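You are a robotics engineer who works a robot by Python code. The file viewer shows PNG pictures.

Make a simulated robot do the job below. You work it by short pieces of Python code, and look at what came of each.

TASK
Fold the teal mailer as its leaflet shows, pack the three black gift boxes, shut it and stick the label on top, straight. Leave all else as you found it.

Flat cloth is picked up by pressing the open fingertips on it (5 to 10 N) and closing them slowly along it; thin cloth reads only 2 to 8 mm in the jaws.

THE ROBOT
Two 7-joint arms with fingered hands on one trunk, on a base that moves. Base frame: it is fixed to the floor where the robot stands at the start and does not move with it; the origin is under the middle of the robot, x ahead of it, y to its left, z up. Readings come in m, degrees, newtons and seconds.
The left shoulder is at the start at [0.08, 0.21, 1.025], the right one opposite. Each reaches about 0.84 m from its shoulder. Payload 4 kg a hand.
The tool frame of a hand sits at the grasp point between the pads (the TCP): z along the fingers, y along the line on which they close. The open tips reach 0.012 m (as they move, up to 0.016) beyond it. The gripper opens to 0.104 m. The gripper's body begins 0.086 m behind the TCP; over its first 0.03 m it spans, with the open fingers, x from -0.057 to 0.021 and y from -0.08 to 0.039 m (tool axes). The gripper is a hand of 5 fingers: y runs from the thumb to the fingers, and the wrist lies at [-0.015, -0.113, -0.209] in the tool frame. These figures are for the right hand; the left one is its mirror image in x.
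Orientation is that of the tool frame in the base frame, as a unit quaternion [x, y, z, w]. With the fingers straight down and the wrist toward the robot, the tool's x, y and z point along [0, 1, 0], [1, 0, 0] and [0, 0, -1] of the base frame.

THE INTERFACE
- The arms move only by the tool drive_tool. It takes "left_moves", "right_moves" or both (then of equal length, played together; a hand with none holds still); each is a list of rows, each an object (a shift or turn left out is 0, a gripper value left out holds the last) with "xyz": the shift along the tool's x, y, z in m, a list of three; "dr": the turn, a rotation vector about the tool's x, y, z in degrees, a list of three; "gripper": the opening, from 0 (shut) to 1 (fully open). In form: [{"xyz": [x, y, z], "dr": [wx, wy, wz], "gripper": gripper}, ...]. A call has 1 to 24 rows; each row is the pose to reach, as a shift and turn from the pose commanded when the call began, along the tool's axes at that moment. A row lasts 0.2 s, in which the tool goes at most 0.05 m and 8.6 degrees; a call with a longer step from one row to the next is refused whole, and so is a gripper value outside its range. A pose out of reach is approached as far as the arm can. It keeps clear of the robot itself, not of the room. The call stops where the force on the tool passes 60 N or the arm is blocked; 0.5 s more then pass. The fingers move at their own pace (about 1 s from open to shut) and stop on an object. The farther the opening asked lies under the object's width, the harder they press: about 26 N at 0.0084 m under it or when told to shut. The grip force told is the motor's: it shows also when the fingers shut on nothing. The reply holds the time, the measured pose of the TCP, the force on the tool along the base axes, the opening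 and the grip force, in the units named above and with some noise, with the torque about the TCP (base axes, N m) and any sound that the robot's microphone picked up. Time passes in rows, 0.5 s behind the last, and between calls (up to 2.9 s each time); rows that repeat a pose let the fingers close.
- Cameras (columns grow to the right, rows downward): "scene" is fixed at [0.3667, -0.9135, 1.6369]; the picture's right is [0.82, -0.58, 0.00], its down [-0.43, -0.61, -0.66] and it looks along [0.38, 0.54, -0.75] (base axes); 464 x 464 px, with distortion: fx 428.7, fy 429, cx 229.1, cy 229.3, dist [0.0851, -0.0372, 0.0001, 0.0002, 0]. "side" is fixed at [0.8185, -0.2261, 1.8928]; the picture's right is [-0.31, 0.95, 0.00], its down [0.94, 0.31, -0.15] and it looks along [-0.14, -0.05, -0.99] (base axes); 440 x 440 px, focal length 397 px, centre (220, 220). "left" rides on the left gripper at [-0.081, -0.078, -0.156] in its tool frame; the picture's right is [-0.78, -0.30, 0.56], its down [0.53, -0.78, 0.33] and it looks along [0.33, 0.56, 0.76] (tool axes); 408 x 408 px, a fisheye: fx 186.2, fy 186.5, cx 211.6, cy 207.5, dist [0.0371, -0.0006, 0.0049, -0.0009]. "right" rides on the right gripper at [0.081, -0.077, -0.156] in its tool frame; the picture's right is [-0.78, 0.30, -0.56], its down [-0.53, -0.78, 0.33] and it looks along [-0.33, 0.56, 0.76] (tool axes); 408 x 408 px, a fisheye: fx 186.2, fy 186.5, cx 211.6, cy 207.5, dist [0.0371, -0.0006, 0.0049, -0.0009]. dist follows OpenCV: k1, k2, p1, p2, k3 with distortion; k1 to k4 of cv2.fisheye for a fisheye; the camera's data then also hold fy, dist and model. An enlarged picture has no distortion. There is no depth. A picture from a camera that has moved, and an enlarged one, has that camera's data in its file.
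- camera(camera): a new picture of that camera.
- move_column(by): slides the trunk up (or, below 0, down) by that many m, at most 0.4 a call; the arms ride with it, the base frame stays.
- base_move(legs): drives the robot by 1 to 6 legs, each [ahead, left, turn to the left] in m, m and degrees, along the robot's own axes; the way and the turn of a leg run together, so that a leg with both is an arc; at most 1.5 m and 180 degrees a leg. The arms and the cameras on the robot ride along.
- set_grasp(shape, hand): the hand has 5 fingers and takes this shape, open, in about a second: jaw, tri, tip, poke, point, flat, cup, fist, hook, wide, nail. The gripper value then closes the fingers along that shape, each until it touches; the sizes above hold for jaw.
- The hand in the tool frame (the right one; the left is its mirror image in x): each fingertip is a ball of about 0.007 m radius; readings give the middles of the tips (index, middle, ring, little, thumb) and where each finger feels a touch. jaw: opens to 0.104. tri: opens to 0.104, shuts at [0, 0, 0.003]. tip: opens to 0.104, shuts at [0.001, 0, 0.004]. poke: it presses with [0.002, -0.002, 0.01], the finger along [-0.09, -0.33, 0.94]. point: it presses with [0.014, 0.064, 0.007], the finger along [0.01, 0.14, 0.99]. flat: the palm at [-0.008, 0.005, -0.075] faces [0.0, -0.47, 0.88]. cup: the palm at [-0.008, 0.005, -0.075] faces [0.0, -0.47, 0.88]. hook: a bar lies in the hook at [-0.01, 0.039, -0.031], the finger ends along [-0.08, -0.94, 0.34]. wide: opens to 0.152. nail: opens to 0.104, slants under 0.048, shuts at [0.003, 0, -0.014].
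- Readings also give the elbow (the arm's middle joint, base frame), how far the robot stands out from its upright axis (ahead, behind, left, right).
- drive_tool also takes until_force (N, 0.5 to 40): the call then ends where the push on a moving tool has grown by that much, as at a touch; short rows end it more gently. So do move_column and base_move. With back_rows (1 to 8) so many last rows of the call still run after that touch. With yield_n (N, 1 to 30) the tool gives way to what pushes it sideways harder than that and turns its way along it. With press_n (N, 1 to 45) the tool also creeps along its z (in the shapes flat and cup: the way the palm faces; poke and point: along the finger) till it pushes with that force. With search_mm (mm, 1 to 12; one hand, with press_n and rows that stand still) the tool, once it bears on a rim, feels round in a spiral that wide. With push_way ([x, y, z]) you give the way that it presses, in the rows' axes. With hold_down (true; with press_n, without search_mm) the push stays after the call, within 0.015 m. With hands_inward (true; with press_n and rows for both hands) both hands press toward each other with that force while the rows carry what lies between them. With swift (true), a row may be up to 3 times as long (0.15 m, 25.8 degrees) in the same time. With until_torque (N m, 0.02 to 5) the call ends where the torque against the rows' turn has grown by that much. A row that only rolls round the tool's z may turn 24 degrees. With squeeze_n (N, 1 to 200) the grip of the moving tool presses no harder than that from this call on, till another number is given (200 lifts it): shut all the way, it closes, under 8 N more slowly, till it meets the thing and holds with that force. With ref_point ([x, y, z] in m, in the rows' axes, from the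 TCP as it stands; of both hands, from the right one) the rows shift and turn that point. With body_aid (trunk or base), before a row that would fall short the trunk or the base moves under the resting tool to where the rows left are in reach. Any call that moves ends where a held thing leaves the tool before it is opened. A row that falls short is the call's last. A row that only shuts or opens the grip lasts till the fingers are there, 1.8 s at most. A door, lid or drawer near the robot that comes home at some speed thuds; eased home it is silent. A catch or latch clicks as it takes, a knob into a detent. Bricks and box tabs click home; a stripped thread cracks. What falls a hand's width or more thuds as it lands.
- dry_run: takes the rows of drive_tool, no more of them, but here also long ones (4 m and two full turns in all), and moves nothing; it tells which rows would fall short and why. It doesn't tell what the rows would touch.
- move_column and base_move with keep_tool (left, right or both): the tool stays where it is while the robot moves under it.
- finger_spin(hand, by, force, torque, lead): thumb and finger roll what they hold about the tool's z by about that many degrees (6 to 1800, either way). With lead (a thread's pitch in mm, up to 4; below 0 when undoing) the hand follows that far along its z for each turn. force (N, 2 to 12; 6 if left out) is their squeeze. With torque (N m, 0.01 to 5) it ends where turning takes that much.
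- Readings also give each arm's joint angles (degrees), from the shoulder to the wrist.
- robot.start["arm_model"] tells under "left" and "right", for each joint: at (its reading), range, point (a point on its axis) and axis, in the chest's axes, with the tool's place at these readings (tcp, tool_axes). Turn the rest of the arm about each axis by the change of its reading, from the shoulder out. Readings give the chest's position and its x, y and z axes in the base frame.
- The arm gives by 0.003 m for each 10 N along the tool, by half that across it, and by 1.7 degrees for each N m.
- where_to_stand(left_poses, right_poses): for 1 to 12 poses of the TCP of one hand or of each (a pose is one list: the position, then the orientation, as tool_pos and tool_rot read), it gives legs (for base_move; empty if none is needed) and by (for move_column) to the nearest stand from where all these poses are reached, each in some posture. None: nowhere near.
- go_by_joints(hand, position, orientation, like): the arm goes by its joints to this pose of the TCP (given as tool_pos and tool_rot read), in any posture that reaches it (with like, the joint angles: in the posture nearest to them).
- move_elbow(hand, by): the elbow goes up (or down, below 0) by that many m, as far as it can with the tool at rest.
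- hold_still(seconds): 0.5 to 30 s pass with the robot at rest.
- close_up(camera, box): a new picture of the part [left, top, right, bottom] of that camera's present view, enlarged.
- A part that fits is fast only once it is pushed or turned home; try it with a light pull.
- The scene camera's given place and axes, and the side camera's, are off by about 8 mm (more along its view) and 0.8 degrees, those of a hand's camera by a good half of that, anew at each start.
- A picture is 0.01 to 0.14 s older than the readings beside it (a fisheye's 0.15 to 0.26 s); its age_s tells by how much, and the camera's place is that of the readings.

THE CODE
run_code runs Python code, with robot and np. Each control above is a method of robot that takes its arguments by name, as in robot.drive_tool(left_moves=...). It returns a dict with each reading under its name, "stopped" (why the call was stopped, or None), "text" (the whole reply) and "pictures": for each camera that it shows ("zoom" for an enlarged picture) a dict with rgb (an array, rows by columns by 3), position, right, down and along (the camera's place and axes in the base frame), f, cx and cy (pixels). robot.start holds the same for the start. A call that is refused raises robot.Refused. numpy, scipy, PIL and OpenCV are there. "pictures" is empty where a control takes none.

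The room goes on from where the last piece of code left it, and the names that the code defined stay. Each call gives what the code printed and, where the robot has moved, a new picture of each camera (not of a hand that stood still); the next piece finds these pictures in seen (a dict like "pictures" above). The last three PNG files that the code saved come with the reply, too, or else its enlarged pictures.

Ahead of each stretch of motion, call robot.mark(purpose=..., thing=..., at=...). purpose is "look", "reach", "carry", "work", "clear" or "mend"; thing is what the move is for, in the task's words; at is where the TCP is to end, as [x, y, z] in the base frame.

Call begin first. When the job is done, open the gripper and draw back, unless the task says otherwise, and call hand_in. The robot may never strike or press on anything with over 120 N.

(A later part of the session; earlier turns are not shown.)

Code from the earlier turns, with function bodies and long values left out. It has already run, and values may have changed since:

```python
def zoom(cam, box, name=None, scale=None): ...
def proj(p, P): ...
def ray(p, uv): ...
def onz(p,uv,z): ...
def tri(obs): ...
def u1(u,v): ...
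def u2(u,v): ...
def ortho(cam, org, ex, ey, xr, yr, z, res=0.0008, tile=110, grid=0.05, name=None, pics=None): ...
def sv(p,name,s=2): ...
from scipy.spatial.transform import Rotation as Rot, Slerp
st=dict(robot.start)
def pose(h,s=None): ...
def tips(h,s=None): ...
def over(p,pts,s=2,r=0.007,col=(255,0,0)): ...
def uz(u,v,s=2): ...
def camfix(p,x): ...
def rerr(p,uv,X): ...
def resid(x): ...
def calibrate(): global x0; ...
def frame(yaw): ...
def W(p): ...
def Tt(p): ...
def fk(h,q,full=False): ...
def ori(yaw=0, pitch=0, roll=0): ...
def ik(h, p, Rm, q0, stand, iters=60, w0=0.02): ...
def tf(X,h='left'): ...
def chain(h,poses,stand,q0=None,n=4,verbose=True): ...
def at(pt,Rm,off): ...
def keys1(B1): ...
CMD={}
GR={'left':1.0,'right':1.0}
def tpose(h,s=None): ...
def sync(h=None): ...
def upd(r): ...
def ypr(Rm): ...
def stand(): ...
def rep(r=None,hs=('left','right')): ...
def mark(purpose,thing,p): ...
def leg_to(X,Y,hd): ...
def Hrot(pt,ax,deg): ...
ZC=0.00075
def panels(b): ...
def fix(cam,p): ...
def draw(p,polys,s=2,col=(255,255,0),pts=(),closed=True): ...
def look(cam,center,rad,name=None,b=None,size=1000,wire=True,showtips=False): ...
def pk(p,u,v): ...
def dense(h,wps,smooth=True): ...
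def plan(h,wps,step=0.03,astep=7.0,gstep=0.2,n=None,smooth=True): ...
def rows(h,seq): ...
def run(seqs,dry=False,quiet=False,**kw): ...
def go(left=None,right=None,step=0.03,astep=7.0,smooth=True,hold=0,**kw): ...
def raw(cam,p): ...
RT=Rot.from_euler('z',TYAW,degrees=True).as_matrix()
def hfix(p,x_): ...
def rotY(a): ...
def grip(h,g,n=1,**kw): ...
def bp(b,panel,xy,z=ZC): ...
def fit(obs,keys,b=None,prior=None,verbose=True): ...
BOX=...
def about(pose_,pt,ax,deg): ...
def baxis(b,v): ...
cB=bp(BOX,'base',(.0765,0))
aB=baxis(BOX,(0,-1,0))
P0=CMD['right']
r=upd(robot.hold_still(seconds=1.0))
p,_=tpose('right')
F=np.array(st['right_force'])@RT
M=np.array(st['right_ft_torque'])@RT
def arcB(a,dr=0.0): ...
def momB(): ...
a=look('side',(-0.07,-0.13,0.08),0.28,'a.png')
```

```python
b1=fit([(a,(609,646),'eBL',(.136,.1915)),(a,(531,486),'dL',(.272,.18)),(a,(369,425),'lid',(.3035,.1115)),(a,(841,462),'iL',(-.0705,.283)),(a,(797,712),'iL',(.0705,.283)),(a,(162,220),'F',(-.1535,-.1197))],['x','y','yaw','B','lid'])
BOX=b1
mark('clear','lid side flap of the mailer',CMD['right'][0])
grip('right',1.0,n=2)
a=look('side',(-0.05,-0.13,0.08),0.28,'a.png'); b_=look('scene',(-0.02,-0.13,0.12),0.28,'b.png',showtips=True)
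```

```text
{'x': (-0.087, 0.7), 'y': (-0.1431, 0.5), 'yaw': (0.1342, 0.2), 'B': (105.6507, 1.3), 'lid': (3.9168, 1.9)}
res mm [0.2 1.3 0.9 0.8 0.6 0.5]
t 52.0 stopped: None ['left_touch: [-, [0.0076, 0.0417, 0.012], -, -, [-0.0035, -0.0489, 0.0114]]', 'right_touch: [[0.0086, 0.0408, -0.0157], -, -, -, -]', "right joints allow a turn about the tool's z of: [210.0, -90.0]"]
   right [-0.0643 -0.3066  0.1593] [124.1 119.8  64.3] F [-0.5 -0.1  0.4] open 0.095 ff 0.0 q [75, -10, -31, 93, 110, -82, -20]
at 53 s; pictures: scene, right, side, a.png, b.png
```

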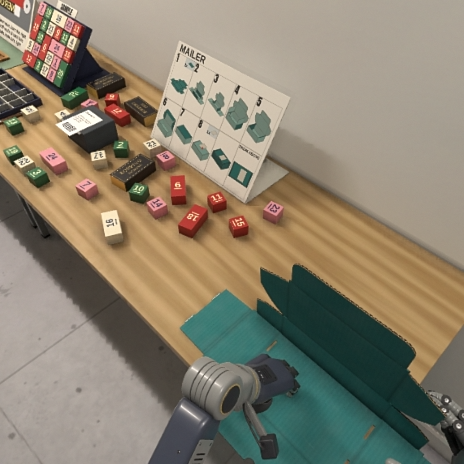

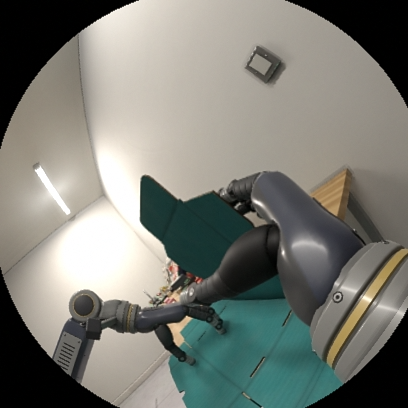

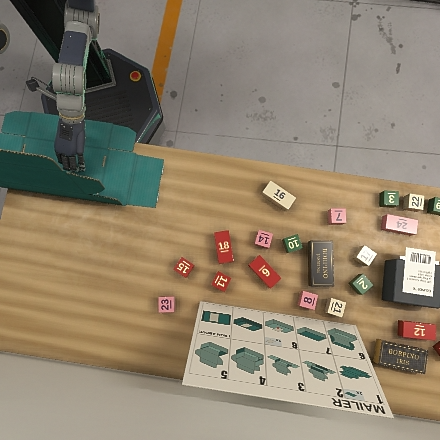

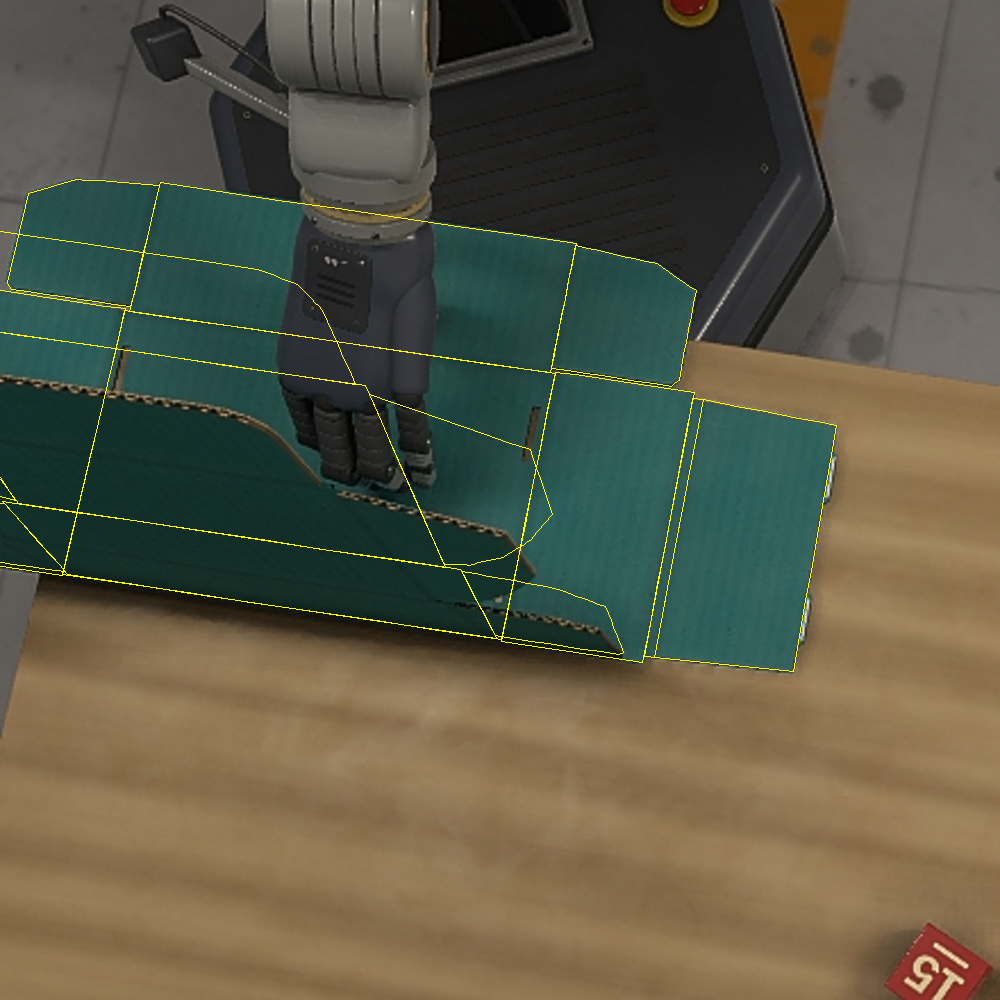

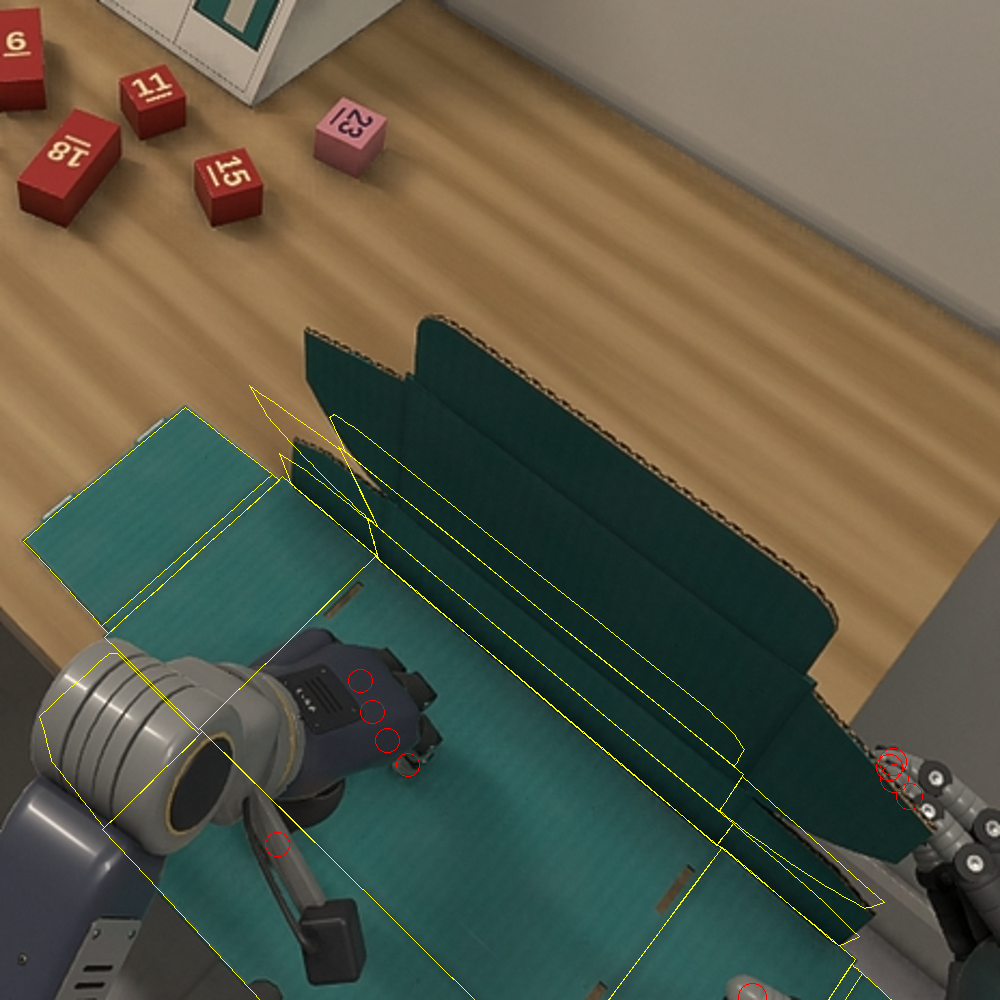

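```python
obs=[(a,(600,630),'eBL',(.136,.1915)),(a,(505,533),'dL',(.272,.18)),(a,(337,484),'lid',(.3035,.1115)),(b_,(305,329),'dL',(.272,.18)),(b_,(296,438),'eBL',(.136,.1915)),(b_,(811,678),'lid',(.3035,-.1115)),(b_,(935,825),'dR',(.272,-.18)),(b_,(875,911),'eBR',(.136,-.1915))]
BOX=fit(obs,['B','lid','dR'])
print(st['right_force'],st['right_fingertips'])
c_=look('right',(-0.02,-0.28,0.13),0.2,'a.png',showtips=True)
```

```text
{'B': (92.0712, 0.7), 'lid': (5.2286, 1.1), 'dR': (2.9639, 1.0)}
res mm [1.  1.  1.3 0.4 0.2 2.2 0.9 1.4]
[-0.5, -0.2, 0.4] [[0.0057, 0.0513, 0.0057], [-0.0112, 0.0593, 0.0045], [-0.0284, 0.0594, -0.0009], [-0.0432, 0.0571, -0.0189], [0.0014, -0.0594, 0.0014]]
at 55 s; pictures: a.png
```

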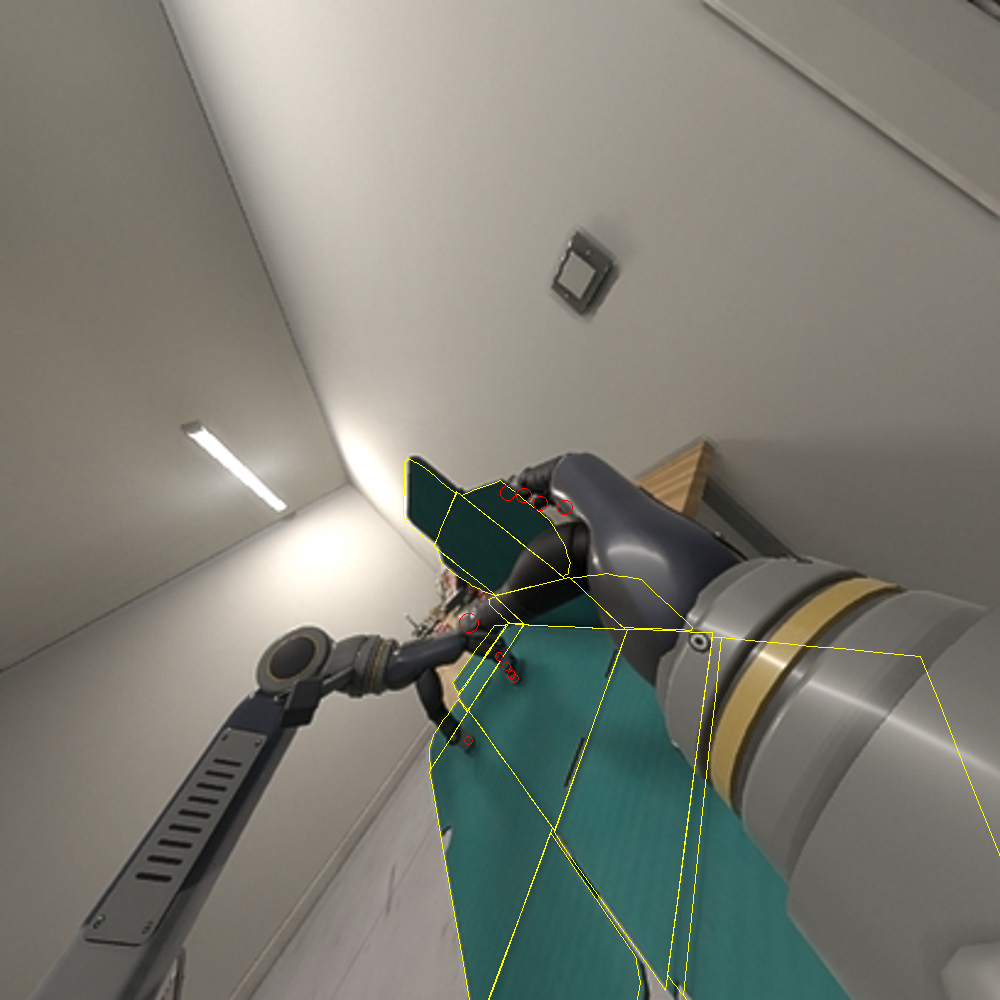

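```python
FT=np.array([0.005,0.104,-0.022])
def keysR(c,s=-1):
    c=np.array([c[0],c[1],0]); ft=FT*[-s,1,1]
    K=[((-0.138,0.07,-0.02),15,28),((-0.067,0.07,0.06),15,15),((-0.095,0.17,0.05),20,15),((-0.03,0.115,0.05),55,10),((0.095,0.17,0.05),80,5),((0.025,0.115,0.05),55,10),((0,0.25,-0.02),60,28),((0,0.13,0.13),80,15),((0,0.07,0.06),90,-10)]
    out=[at(c+np.array(p)*[1,s,1],ori(-s*y,pt),ft) for p,y,pt in K]
    out.append((c+[-0.015,s*0.12,0.05],ori(-s*90)))
    out.append((c+[0,s*0.05,0.012],ori(-s*20)))
    return out
for sd in [(-0.62,-0.16,3,1.16),(-0.60,-0.18,5,1.2),(-0.58,-0.16,3,1.16)]:
    print(sd)
    o=chain('right',keysR((-0.087,-0.143)),sd,q0=[60,40,-40,70,60,-70,-30],verbose=False); print(' R',[(round(e,3),int(m),int(q[3])) for q,e,el,m in o])
    o=chain('left',keysR((-0.14,-0.11),1),sd,q0=[-60,40,40,70,-20,-70,0],verbose=False); print(' L',[(round(e,3),int(m),int(q[3])) for q,e,el,m in o])
```

```text
(-0.62, -0.16, 3, 1.16)
 R [(np.float64(0.0), 10, 107), (np.float64(0.0), 19, 127), (np.float64(0.0), 18, 128), (np.float64(0.0), 21, 101), (np.float64(0.0), 23, 31), (np.float64(0.0), 31, 90), (np.float64(0.0), 27, 48), (np.float64(0.0), 21, 71), (np.float64(0.0), 27, 69), (np.float64(0.0), 35, 73), (np.float64(0.0), 45, 92)]
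 L [(np.float64(0.0), 12, 109), (np.float64(0.0), 13, 133), (np.float64(0.012), 0, 127), (np.float64(0.0), 18, 102), (np.float64(0.308), 0, 51), (np.float64(0.0), 3, 92), (np.float64(0.01), 0, 42), (np.float64(0.099), 0, 74), (np.float64(0.263), 0, 83), (np.float64(0.245), 0, 87), (np.float64(0.289), 0, 109)]
(-0.6, -0.18, 5, 1.2)
 R [(np.float64(0.0), 10, 98), (np.float64(0.0), 12, 122), (np.float64(0.0), 22, 124), (np.float64(0.0), 25, 102), (np.float64(0.0), 21, 40), (np.float64(0.0), 30, 92), (np.float64(0.0), 24, 47), (np.float64(0.0), 16, 77), (np.float64(0.0), 24, 74), (np.float64(0.0), 33, 78), (np.float64(0.0), 45, 92)]
 L [(np.float64(0.0), 15, 100), (np.float64(0.0), 13, 127), (np.float64(0.102), 0, 120), (np.float64(0.0), 7, 97), (np.float64(0.315), 0, 48), (np.float64(0.0), 6, 87), (np.float64(0.086), 0, 29), (np.float64(0.093), 0, 71), (np.float64(0.247), 0, 82), (np.float64(0.226), 0, 85), (np.float64(0.199), 0, 105)]
(-0.58, -0.16, 3, 1.16)
 R [(np.float64(0.0), 4, 108), (np.float64(0.0), 10, 132), (np.float64(0.0), 14, 132), (np.float64(0.0), 16, 109), (np.float64(0.0), 14, 48), (np.float64(0.0), 23, 98), (np.float64(0.0), 19, 57), (np.float64(0.0), 15, 81), (np.float64(0.0), 24, 80), (np.float64(0.0), 34, 84), (np.float64(0.0), 40, 100)]
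 L [(np.float64(0.0), 8, 109), (np.float64(0.0), 10, 136), (np.float64(0.204), 0, 132), (np.float64(0.0), 13, 109), (np.float64(0.226), 0, 57), (np.float64(0.0), 13, 99), (np.float64(0.0), 9, 51), (np.float64(0.018), 0, 82), (np.float64(0.196), 0, 90), (np.float64(0.181), 0, 94), (np.float64(0.182), 0, 114)]
at 55 s; pictures: none, as the robot has not moved
```

```python
sync()
pr_,Rr=CMD['right']; pl,Rl=CMD['left']
mark('clear','mailer lid',pr_+[0,-0.06,0])
go(left=[(pl+[0,0,0.035],Rl,0.5)],right=[(pr_+[0.008,-0.03,0],Rr),(pr_+[0.0,-0.065,0],Rr)],step=0.02)
mark('reach','front wall of the mailer',(-0.19,-0.41,0.16))
rep(upd(robot.base_move(legs=[leg_to(-0.63,-0.17,3)]))); print(stand()); sync()
rep(upd(robot.set_grasp(shape='flat',hand='right'))); print(st['right_fingertips'])
a=look('side',(-0.05,-0.13,0.08),0.28,'a.png'); b_=look('scene',(-0.02,-0.13,0.12),0.28,'b.png')
c_=look('left',tpose('right')[0]+[0,0,0.03],0.18,'c.png',wire=False,showtips=True)
```

```text
!! off left [-0.0015  0.0001 -0.0114] 0.4
t 57.2 stopped: None ["left joints allow a turn about the tool's z of: [60.0, -200.0]", "right joints allow a turn about the tool's z of: [190.0, -80.0]"]
   left [-0.1403 -0.1054  0.036 ] [-10.2   0.1   0.2] F [ 0.1 -0.  -0.3] open 0.0494 ff 0.0 q [-72, 23, 56, 110, -5, -87, -24]
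   right [-0.0629 -0.3698  0.1614] [124.4 120.2  64.6] F [0.1 0.7 0.6] open 0.0949 ff 0.2 q [78, -4, -24, 90, 112, -91, -14]
t 59.2 stopped: None []
   left [-0.1927 -0.1382  0.0368] [-32.1   0.2   0.3] F [-0.1  0.4  0.3] open 0.0494 ff 0.1 q [-72, 23, 56, 110, -5, -87, -24]
   right [-0.221  -0.4123  0.1608] [102.5 120.1  64.6] F [ 0.3 -0.4 -0.1] open 0.0949 ff 0.1 q [78, -4, -24, 90, 112, -91, -14]
(np.float64(-0.6241871724326546), np.float64(-0.1679061827826462), np.float64(2.5951918143791346), 1.1598)
t 60.2 stopped: None []
   left [-0.1924 -0.1386  0.0365] [-32.1   0.1   0.3] F [-0.4 -0.  -0.8] open 0.0494 ff 0.0 q [-72, 23, 56, 110, -5, -87, -24]
   right [-0.2207 -0.4129  0.1604] [102.5 120.1  64.6] F [ 0.4  1.1 -0.4] open 0.0003 ff 0.1 q [78, -4, -24, 90, 112, -91, -14]
[[0.0112, 0.0904, -0.0182], [-0.0102, 0.1048, -0.0167], [-0.0311, 0.0915, -0.0184], [-0.0526, 0.0724, -0.0316], [0.0482, 0.053, -0.0447]]
at 60 s; pictures: scene, right, left, side, a.png, b.png, c.png
```

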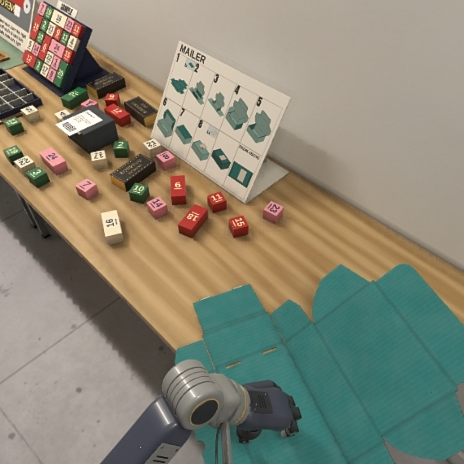

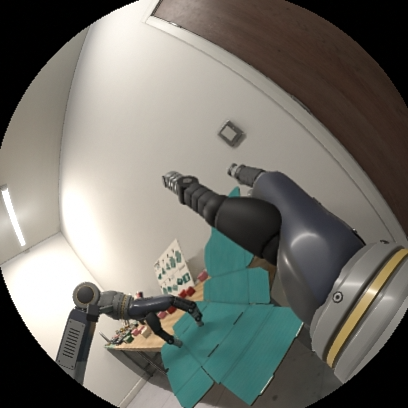

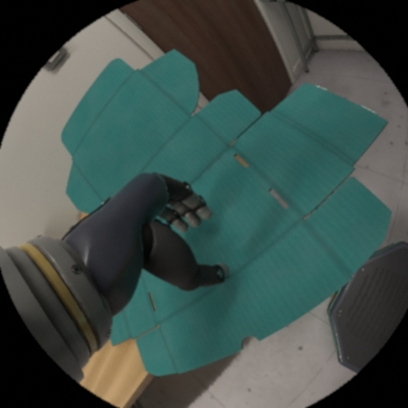

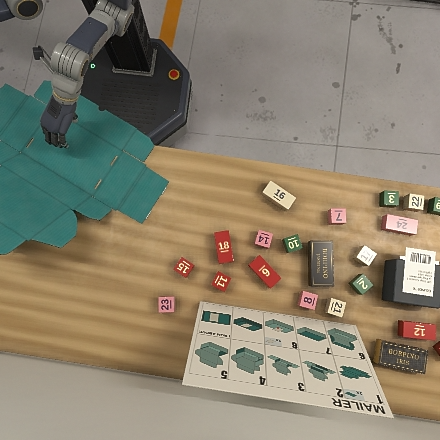

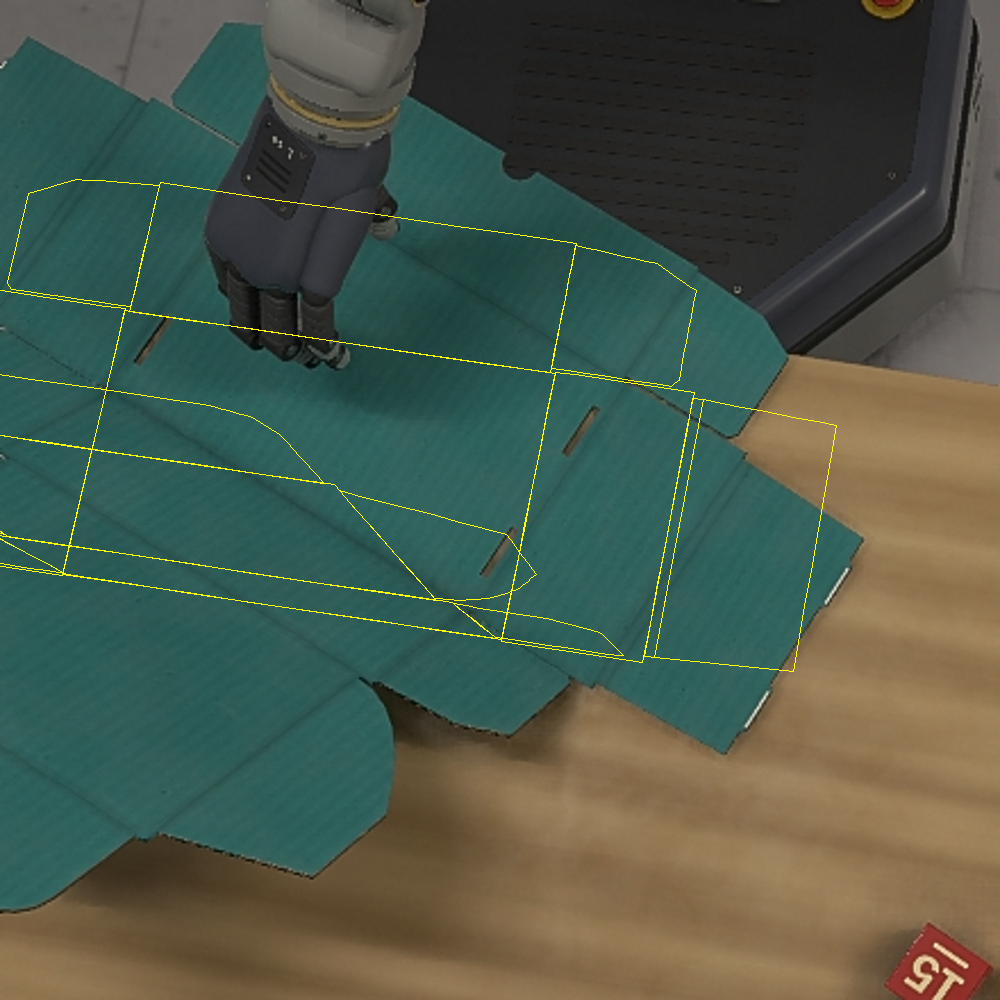

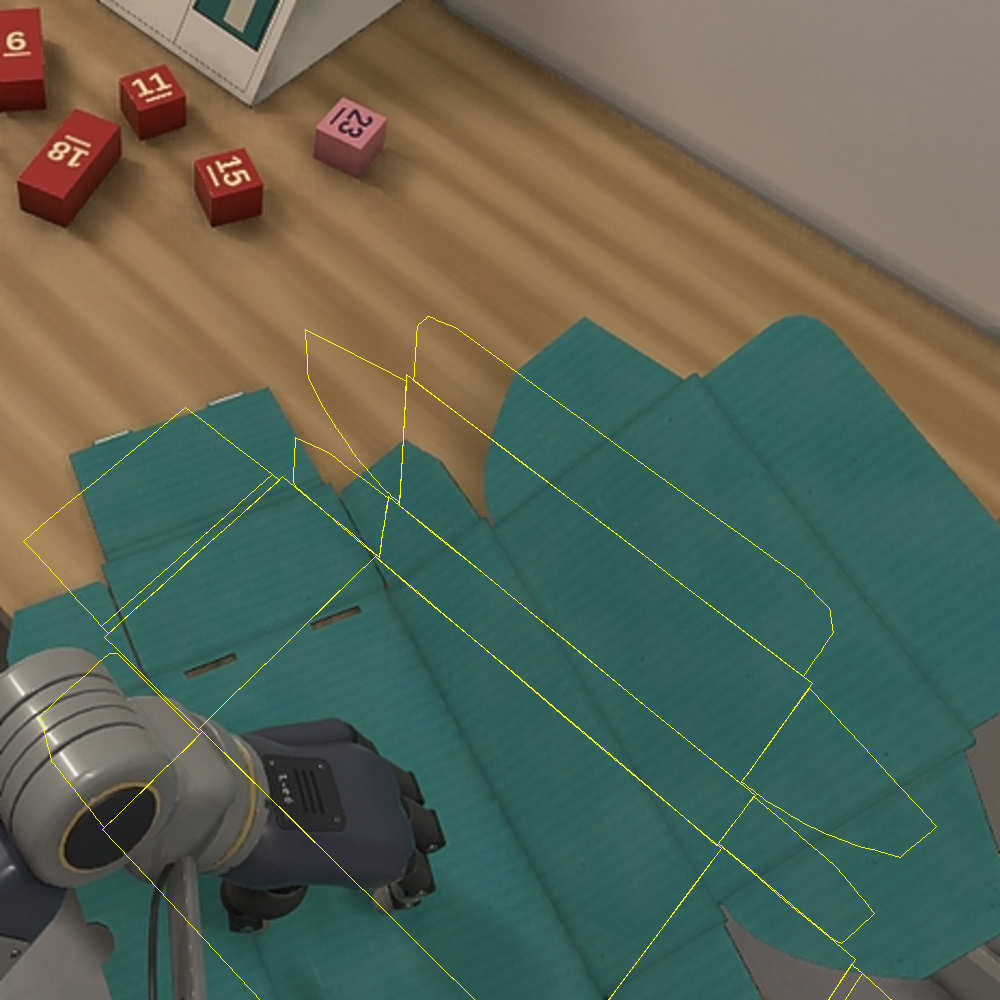

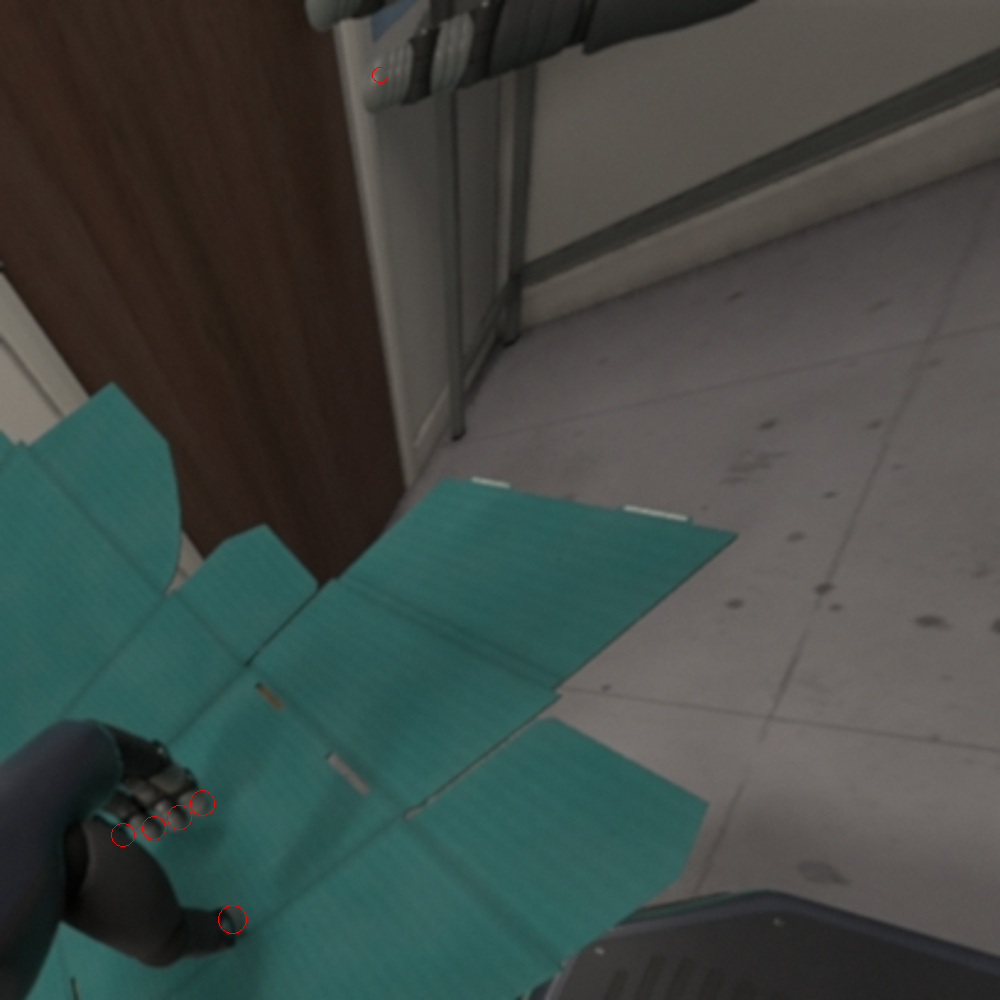

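```python
obs=[(a,(582,431),'base',(-.04,.116)),(a,(498,552),'base',(.04,.116)),(a,(151,341),'base',(-.04,-.116)),(a,(863,540),'iL',(-.0705,.283)),(a,(724,753),'iL',(.0705,.283)),(a,(29,38),'iR',(-.0705,-.283)),
(a,(313,877),'dL',(.272,.18)),(a,(511,735),'eBL',(.136,.1915)),(a,(789,356),'eFL',(-.136,.1915)),(a,(148,838),'lid',(.3035,.1115)),(a,(521,179),'F',(-.1435,0)),
(b_,(210,666),'base',(-.04,.116)),(b_,(336,617),'base',(.04,.116)),(b_,(70,454),'iL',(-.0705,.283)),(b_,(268,388),'iL',(.0705,.283)),(b_,(585,317),'dL',(.272,.18)),(b_,(404,439),'eBL',(.136,.1915)),(b_,(696,374),'lid',(.3035,.1115)),(b_,(976,743),'lid',(.3035,-.1115)),(b_,(15,611),'eFL',(-.136,.1915)),
(c_,(737,535),'iR',(-.0705,-.283)),(c_,(441,479),'iR',(.0705,-.283)),(c_,(112,382),'dR',(.272,-.18)),(c_,(708,803),'eFR',(-.136,-.1915))]
b0=dict(BOX); b0.update(yaw=-22,B=30,x=-0.13,y=-0.16)
BOX=fit(obs,['x','y','z','yaw','tx','ty','B','lid','F','oL','oR'],b0)
print(Tt(tips('left')))
a=look('side',(-0.08,-0.13,0.0),0.3,'a.png'); c_=look('right',(-0.12,-0.16,0.03),0.2,'b.png',wire=False,showtips=True); d_=look('left',(-0.17,-0.15,0.02),0.08,'c.png',wire=False,showtips=True)
```

```text
{'x': (-0.1398, 0.3), 'y': (-0.1225, 0.3), 'z': (-0.0, 0.9), 'yaw': (-22.4253, 0.1), 'tx': (0.5081, 0.2), 'ty': (0.7267, 0.5), 'B': (42.8075, 1.3), 'lid': (-1.1903, 1.9), 'F': (-0.8833, 2.3), 'oL': (-0.5429, 0.6), 'oR': (0.5232, 0.6)}
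res mm [ 0.9  1.4 80.   1.7  1.5  1.6  0.7  0.4  0.7  1.3  5.8  1.4  0.6  0.7  0.2  0.4  0.5  0.5  1.2  0.1  1.   2.5  1.2  0.6]
[[-0.1678 -0.1611  0.0317]
 [-0.159  -0.1471  0.0332]
 [-0.1487 -0.134   0.0366]
 [-0.1408 -0.1218  0.0481]
 [-0.221  -0.1207  0.0334]]
at 60 s; pictures: a.png, b.png, c.png
```

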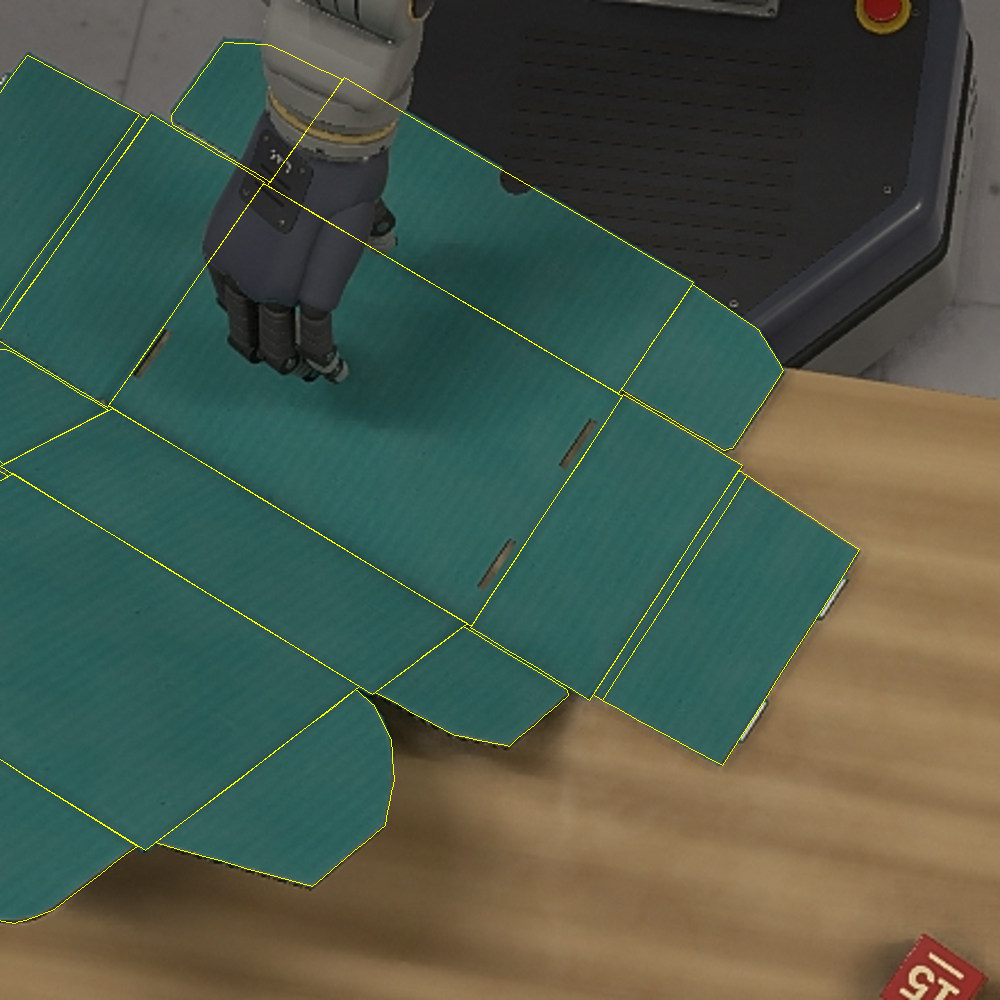

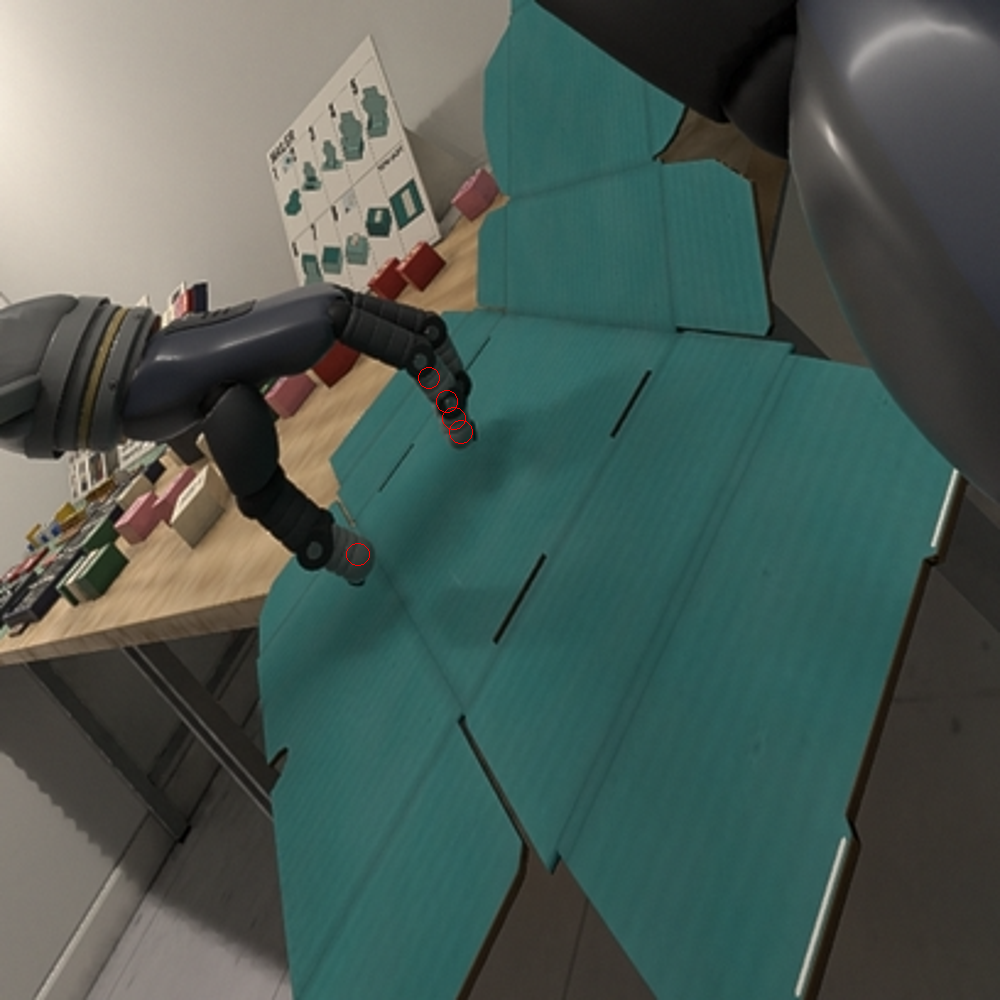

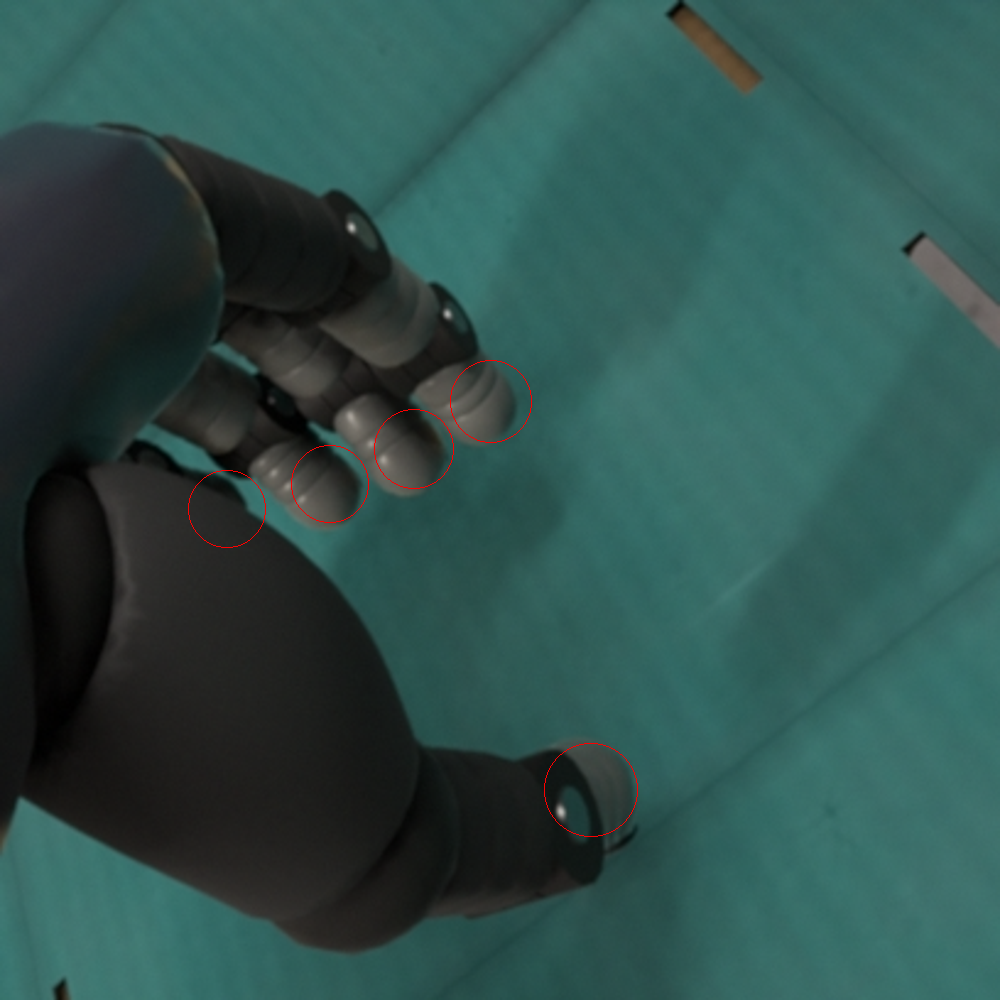

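```python
BOX.update(z=0,tx=0,ty=0,F=0,oL=0,oR=0,dR=0,lid=0,B=42)
MCP=np.array([[0.013,0.028,-0.077],[-0.008,0.030,-0.080],[-0.027,0.025,-0.081],[-0.046,0.016,-0.086],[0.010,-0.027,-0.092]])
LEN=[(0.045,0.044),(0.051,0.048),(0.047,0.046),(0.038,0.038),(0.047,0.056)]
JO=np.array([[0.006,0.059,0.003],[-0.011,0.059,0.004],[-0.028,0.06,0],[-0.043,0.057,-0.019],[0,-0.06,0.002]])
JS=np.array([[0.006,0.007,0.004],[-0.011,0.007,0.004],[-0.027,0.008,0],[-0.042,0.01,-0.012],[0,-0.008,0.003]])
FLAT=np.array([[0.0112,0.0904,-0.0182],[-0.0102,0.1048,-0.0167],[-0.0311,0.0915,-0.0184],[-0.0526,0.0724,-0.0316],[0.0482,0.053,-0.0447]])
def jaw(g): return JS+(JO-JS)*g
FN=['idx','mid','rng','lit','thb']
def spheres(h,tp):
    o=[]
    for i in range(5):
        a,b=MCP[i],tp[i]; d=b-a; L=np.linalg.norm(d); l1,l2=LEN[i]; u=d/L
        n=np.array([0,u[2],-u[1]]) if i<4 else np.array([0.3,-u[2],u[1]]); n-=u*(n@u); n/=np.linalg.norm(n)
        x_=min(l1,(L*L+l1*l1-l2*l2)/(2*L)); hh=np.sqrt(max(0,l1*l1-x_*x_)) if L<l1+l2 else 0
        m=a+u*(x_ if L<l1+l2 else L*l1/(l1+l2))+n*hh*(0.85 if i<4 else 0.5)
        for t in np.linspace(0,1,6): o.append((FN[i]+'1',a+(m-a)*t,0.0095 if i<4 else 0.016-0.005*t))
        for t in np.linspace(0,1,8)[1:-1]: o.append((FN[i]+'2',m+(b-m)*t+n*hh*0.2*np.sin(np.pi*t),0.0085))
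        o.append((FN[i]+'T',b,0.0075))
    for x_ in (0.008,-0.008,-0.025,-0.042):
        for y_,z_,r_ in ((0.021,-0.081,0.015),(0.003,-0.094,0.017),(-0.02,-0.105,0.02),(-0.043,-0.118,0.025)): o.append(('palm',np.array([x_*(1 if r_<0.024 else 0.7),y_,z_]),r_))
    for t,r_ in ((0.08,0.037),(0.04,0.04),(0,0.052)): o.append(('wrist',np.array([-0.014,-0.113+0.6035*t,-0.209+0.797*t]),r_))
    for t,r_ in ((0,0.022),(0.35,0.012),(0.65,0.012)): o.append(('cam',np.array([0.085,-0.083,-0.164])*(1-t)+t*np.array([0.0,-0.085,-0.17]),r_))
    mir=np.array([1 if h=='right' else -1,1,1])
    return [n for n,_,_ in o],np.array([p*mir for _,p,_ in o]),np.array([r for *_,r in o])
def polydist(pts,pl):
    n=np.cross(pl[1]-pl[0],pl[2]-pl[1]); n/=np.linalg.norm(n); d=(pts-pl[0])@n; q=pts-d[:,None]*n
    ins=np.ones(len(pts),bool); best=np.full(len(pts),9.)
    for i in range(len(pl)):
        a,b=pl[i],pl[(i+1)%len(pl)]; ins&=(np.cross(b-a,q-a)@n>=0)
        t=np.clip((pts-a)@(b-a)/((b-a)@(b-a)),0,1); best=np.minimum(best,np.linalg.norm(pts-a-t[:,None]*(b-a),axis=1))
    return np.where(ins,np.abs(d),best)
def clear(h,ps,tp,b=None,lim=0.006,other=None,boxes=()):
    nm,c,r=spheres(h,tp); c=ps[0]+c@ps[1].T; out={}
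    def note(k_,d):
        for i in np.where(d<lim)[0]:
            key=nm[i]+':'+k_; out[key]=min(out.get(key,9),round(float(d[i])*1000))
    for k_,(M,pl) in panels(b or BOX).items(): note(k_,polydist(c,pl)-r-0.00075)
    lo=np.array([-0.194,-0.278,-0.025]); hi=np.array([0.42,2,0]); note('table',np.linalg.norm(np.maximum(0,np.maximum(lo-c,c-hi)),axis=1)-r)
    for k_,cen,yaw,half in boxes:
        Rb=Rot.from_euler('z',yaw,degrees=True).as_matrix(); q=np.abs((c-np.array(cen))@Rb)-np.array(half); note(k_,np.linalg.norm(np.maximum(q,0),axis=1)+np.minimum(q.max(1),0)-r)
    if other is not None:
        h2,ps2,tp2=other; n2,c2,r2=spheres(h2,tp2); c2=ps2[0]+c2@ps2[1].T
        D=np.linalg.norm(c[:,None]-c2[None],axis=2)-r[:,None]-r2[None]; i,j=np.unravel_index(D.argmin(),D.shape)
        if D.min()<0.04: out['OTHER '+nm[i]+'/'+n2[j]]=round(float(D.min())*1000)
    return out
def BW(p,b=None):
    b=b or BOX; return np.array([b['x'],b['y'],0])+Rot.from_euler('z',b['yaw'],degrees=True).apply(np.array(p,float))
def BI(p,b=None):
    b=b or BOX; return Rot.from_euler('z',-b['yaw'],degrees=True).apply(np.array(p,float)-np.array([b['x'],b['y'],0]))
def bori(y=0,p=0,r=0,b=None): return ori(y+(b or BOX)['yaw'],p,r)
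def tipat(h,ptbox,Rm,off): return (BW(ptbox)-Rm@(off*[1 if h=='right' else -1,1,1]),Rm)
MT=FLAT[1]
def fw(a,hd=30,Y=-0.06,r=0.06,off=0.0083):
    t=np.radians(a); pt=np.interp(a,[0,90,150,175],[28,12,-8,-15])
    return tipat('right',(-0.0765-r*np.cos(t)-off*np.sin(t),Y,ZC+r*np.sin(t)-off*np.cos(t)),bori(hd,pt),MT)
LH=(BW((0.033,0.05,0.012)),bori(-15))
for a_ in (0,15,30,60,90,120,140,160):
    print(a_,clear('right',fw(a_),FLAT,dict(BOX,F=a_),other=('left',LH,jaw(0.3))),clear('left',LH,jaw(0.3),dict(BOX,F=a_)))
def keysR2():
    K=[((-0.175,-0.08,-0.025),30,28)]
    out=[tipat('right',p,bori(y,pt),MT) for p,y,pt in K]+[fw(a_) for a_ in (0,90,150)]
    K=[((-0.095,-0.17,0.05),20,15),((-0.04,-0.09,0.05),70,10),((0.095,-0.17,0.05),80,5),((0.04,-0.09,0.05),55,10),((0.21,-0.15,0.10),90,15),((0.085,-0.15,0.17),90,15),((-0.07,-0.15,0.10),90,15),((0,-0.25,-0.02),70,28),((0,-0.13,0.13),80,15),((0,-0.07,0.06),90,-10)]
    return out+[tipat('right',p,bori(y,pt),MT) for p,y,pt in K]
for sd in [(-0.70,-0.10,-3,1.16),(-0.72,-0.06,-8,1.16),(-0.68,-0.03,-12,1.16),(-0.72,-0.12,0,1.16)]:
    print(sd)
    o=chain('right',keysR2(),sd,q0=[60,40,-40,70,60,-70,-30],verbose=False); print(' R',[(float(round(e,3)),int(m),int(q[3])) for q,e,el,m in o])
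    o=chain('left',[LH,(BW((0,0.23,0.012)),bori(-5))],sd,q0=[-60,40,40,70,-20,-70,0],verbose=False); print(' L',[(float(round(e,3)),int(m),int(q[3])) for q,e,el,m in o])
```

```text
0 {'idx2:F': 5, 'mid2:F': -9, 'midT:F': 0, 'rng2:F': -6, 'rngT:F': 5, 'lit2:F': -2, 'litT:F': 2, 'lit2:eFR': -1, 'litT:eFR': 3} {'idx2:base': 4, 'idxT:base': -1, 'mid2:base': 3, 'midT:base': -1, 'rngT:base': 3, 'thbT:base': 0, 'idx2:table': 5, 'idxT:table': 1, 'mid2:table': 5, 'midT:table': 1, 'rngT:table': 5, 'thbT:table': 2}
15 {'mid2:F': -5, 'midT:F': 0, 'rng2:F': -3, 'rngT:F': 4, 'lit2:F': 1, 'litT:F': 3, 'lit2:eFR': 2, 'litT:eFR': 4} {'idx2:base': 4, 'idxT:base': -1, 'mid2:base': 3, 'midT:base': -1, 'rngT:base': 3, 'thbT:base': 0, 'idx2:table': 5, 'idxT:table': 1, 'mid2:table': 5, 'midT:table': 1, 'rngT:table': 5, 'thbT:table': 2}
30 {'mid2:F': -1, 'midT:F': 0, 'rng2:F': 0, 'rngT:F': 4, 'lit2:F': 3, 'litT:F': 4, 'lit2:eFR': 4, 'litT:eFR': 5} {'idx2:base': 4, 'idxT:base': -1, 'mid2:base': 3, 'midT:base': -1, 'rngT:base': 3, 'thbT:base': 0, 'idx2:table': 5, 'idxT:table': 1, 'mid2:table': 5, 'midT:table': 1, 'rngT:table': 5, 'thbT:table': 2}
60 {'mid2:F': 1, 'midT:F': 0, 'rng2:F': 3, 'rngT:F': 2, 'litT:F': 6} {'idx2:base': 4, 'idxT:base': -1, 'mid2:base': 3, 'midT:base': -1, 'rngT:base': 3, 'thbT:base': 0, 'idx2:table': 5, 'idxT:table': 1, 'mid2:table': 5, 'midT:table': 1, 'rngT:table': 5, 'thbT:table': 2}
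90 {'mid2:F': 4, 'midT:F': 0, 'rng2:F': 4, 'rngT:F': 1} {'idx2:base': 4, 'idxT:base': -1, 'mid2:base': 3, 'midT:base': -1, 'rngT:base': 3, 'thbT:base': 0, 'idx2:table': 5, 'idxT:table': 1, 'mid2:table': 5, 'midT:table': 1, 'rngT:table': 5, 'thbT:table': 2}
120 {'mid2:F': 5, 'midT:F': 0, 'rngT:F': 2} {'idx2:base': 4, 'idxT:base': -1, 'mid2:base': 3, 'midT:base': -1, 'rngT:base': 3, 'thbT:base': 0, 'idx2:table': 5, 'idxT:table': 1, 'mid2:table': 5, 'midT:table': 1, 'rngT:table': 5, 'thbT:table': 2}
140 {'mid2:F': 6, 'midT:F': 0, 'rngT:F': 3} {'idx2:base': 4, 'idxT:base': -1, 'mid2:base': 3, 'midT:base': -1, 'rngT:base': 3, 'thbT:base': 0, 'idx2:table': 5, 'idxT:table': 1, 'mid2:table': 5, 'midT:table': 1, 'rngT:table': 5, 'thbT:table': 2}
160 {'mid2:F': 6, 'midT:F': 0, 'rngT:F': 4} {'idx2:base': 4, 'idxT:base': -1, 'mid2:base': 3, 'midT:base': -1, 'rngT:base': 3, 'thbT:base': 0, 'thb2:F': -3, 'idx2:table': 5, 'idxT:table': 1, 'mid2:table': 5, 'midT:table': 1, 'rngT:table': 5, 'thbT:table': 2}
(-0.7, -0.1, -3, 1.16)
 R [(0.0, 2, 102), (0.0, 11, 104), (0.0, 12, 124), (0.052, 0, 113), (0.0, 15, 131), (0.284, 0, 110), (0.132, 0, 73), (0.027, 0, 105), (0.413, 0, 39), (0.173, 0, 70), (0.0, 11, 101), (0.0, 30, 74), (0.0, 1, 99), (0.261, 0, 93)]
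 L [(0.0, 40, 68), (0.0, 37, 64)]
(-0.72, -0.06, -8, 1.16)
 R [(0.0, 12, 104), (0.0, 18, 105), (0.0, 17, 122), (0.0, 7, 107), (0.0, 17, 129), (0.0, 27, 101), (0.0, 26, 55), (0.0, 42, 95), (0.436, 0, 2), (0.0, 20, 48), (0.0, 23, 90), (0.0, 34, 62), (0.0, 33, 87), (0.0, 33, 74)]
 L [(0.0, 43, 64), (0.0, 39, 64)]
(-0.68, -0.03, -12, 1.16)
 R [(0.0, 5, 106), (0.0, 15, 108), (0.0, 18, 127), (0.0, 12, 114), (0.0, 13, 133), (0.0, 21, 103), (0.0, 21, 57), (0.0, 37, 99), (0.404, 0, 2), (0.0, 17, 51), (0.0, 20, 91), (0.0, 31, 60), (0.0, 31, 89), (0.0, 32, 79)]
 L [(0.0, 40, 76), (0.0, 34, 79)]
(-0.72, -0.12, 0, 1.16)
 R [(0.0, 22, 100), (0.0, 19, 102), (0.0, 13, 121), (0.0, 12, 109), (0.0, 17, 129), (0.0, 28, 109), (0.0, 17, 70), (0.0, 39, 103), (0.215, 0, 2), (0.0, 15, 66), (0.0, 15, 101), (0.0, 26, 75), (0.0, 25, 99), (0.0, 27, 84)]
 L [(0.0, 43, 59), (0.0, 41, 53)]
at 60 s; pictures: none, as the robot has not moved
```

```python
mark('reach','front wall of the mailer',fw(0)[0])
rep(upd(robot.base_move(legs=[leg_to(-0.715,-0.12,0)]))); print(stand()); sync()
GR['right']=1.0
def check(h,wps,tp,b=None,other=None,lim=0.006,boxes=(),**kw):
    for i,(p,Rm,g) in enumerate(plan(h,wps,**kw)):
        c=clear(h,(p,Rm),tp if tp is not None else jaw(g),b,lim,other,boxes)
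        if c: print(' ',i,c)
wr=[tipat('right',(-0.19,-0.13,0.08),bori(50,25,20),MT),tipat('right',(-0.18,-0.085,0.0),bori(30,28),MT),tipat('right',(-0.165,-0.075,-0.025),bori(30,28),MT)]
wl=[(BW((0.0,0.045,0.04)),bori(-15),0.3),(BW((0.033,0.05,0.018)),bori(-15),0.3)]
check('right',wr,FLAT); check('left',wl,None)
go(left=wl,right=wr,dry=True)
```

```text
t 62.0 stopped: None []
   left [-0.2826 -0.109   0.034 ] [-34.4   0.2   0.3] F [0.3 0.8 0.7] open 0.0495 ff 0.1 q [-72, 23, 56, 109, -5, -87, -24]
   right [-0.3209 -0.3803  0.1597] [100.  119.8  64.6] F [-0.2  0.3  0.4] open 0.0003 ff 0.2 q [78, -4, -24, 90, 112, -91, -14]
(np.float64(-0.7146654409232063), np.float64(-0.1198262188584536), np.float64(0.19519181437913424), 1.1608)
  6 {'idxT:base': 5, 'midT:base': 5}
16 rows; dry: right hand would fall short: row 12, 13, 14, 15, 16 (row 12: the arm would meet the robot's body; short by 0.023 m and 6.0 degrees; another posture of the arm reaches the last pose; with body_aid the robot looks for a place from which the rows are in reach)
left fingertips at the last pose, as now bent (base frame): [[0.676, -0.708, 0.819], [0.684, -0.693, 0.819], [0.692, -0.679, 0.823], [0.7, -0.666, 0.835], [0.619, -0.672, 0.82]]
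right fingertips at the last pose, as now bent (base frame): [[0.412, -0.751, 0.783], [0.429, -0.769, 0.783], [0.426, -0.793, 0.783], [0.408, -0.821, 0.78], [0.358, -0.737, 0.783]]
at 62 s; pictures: scene, right, left, side
```

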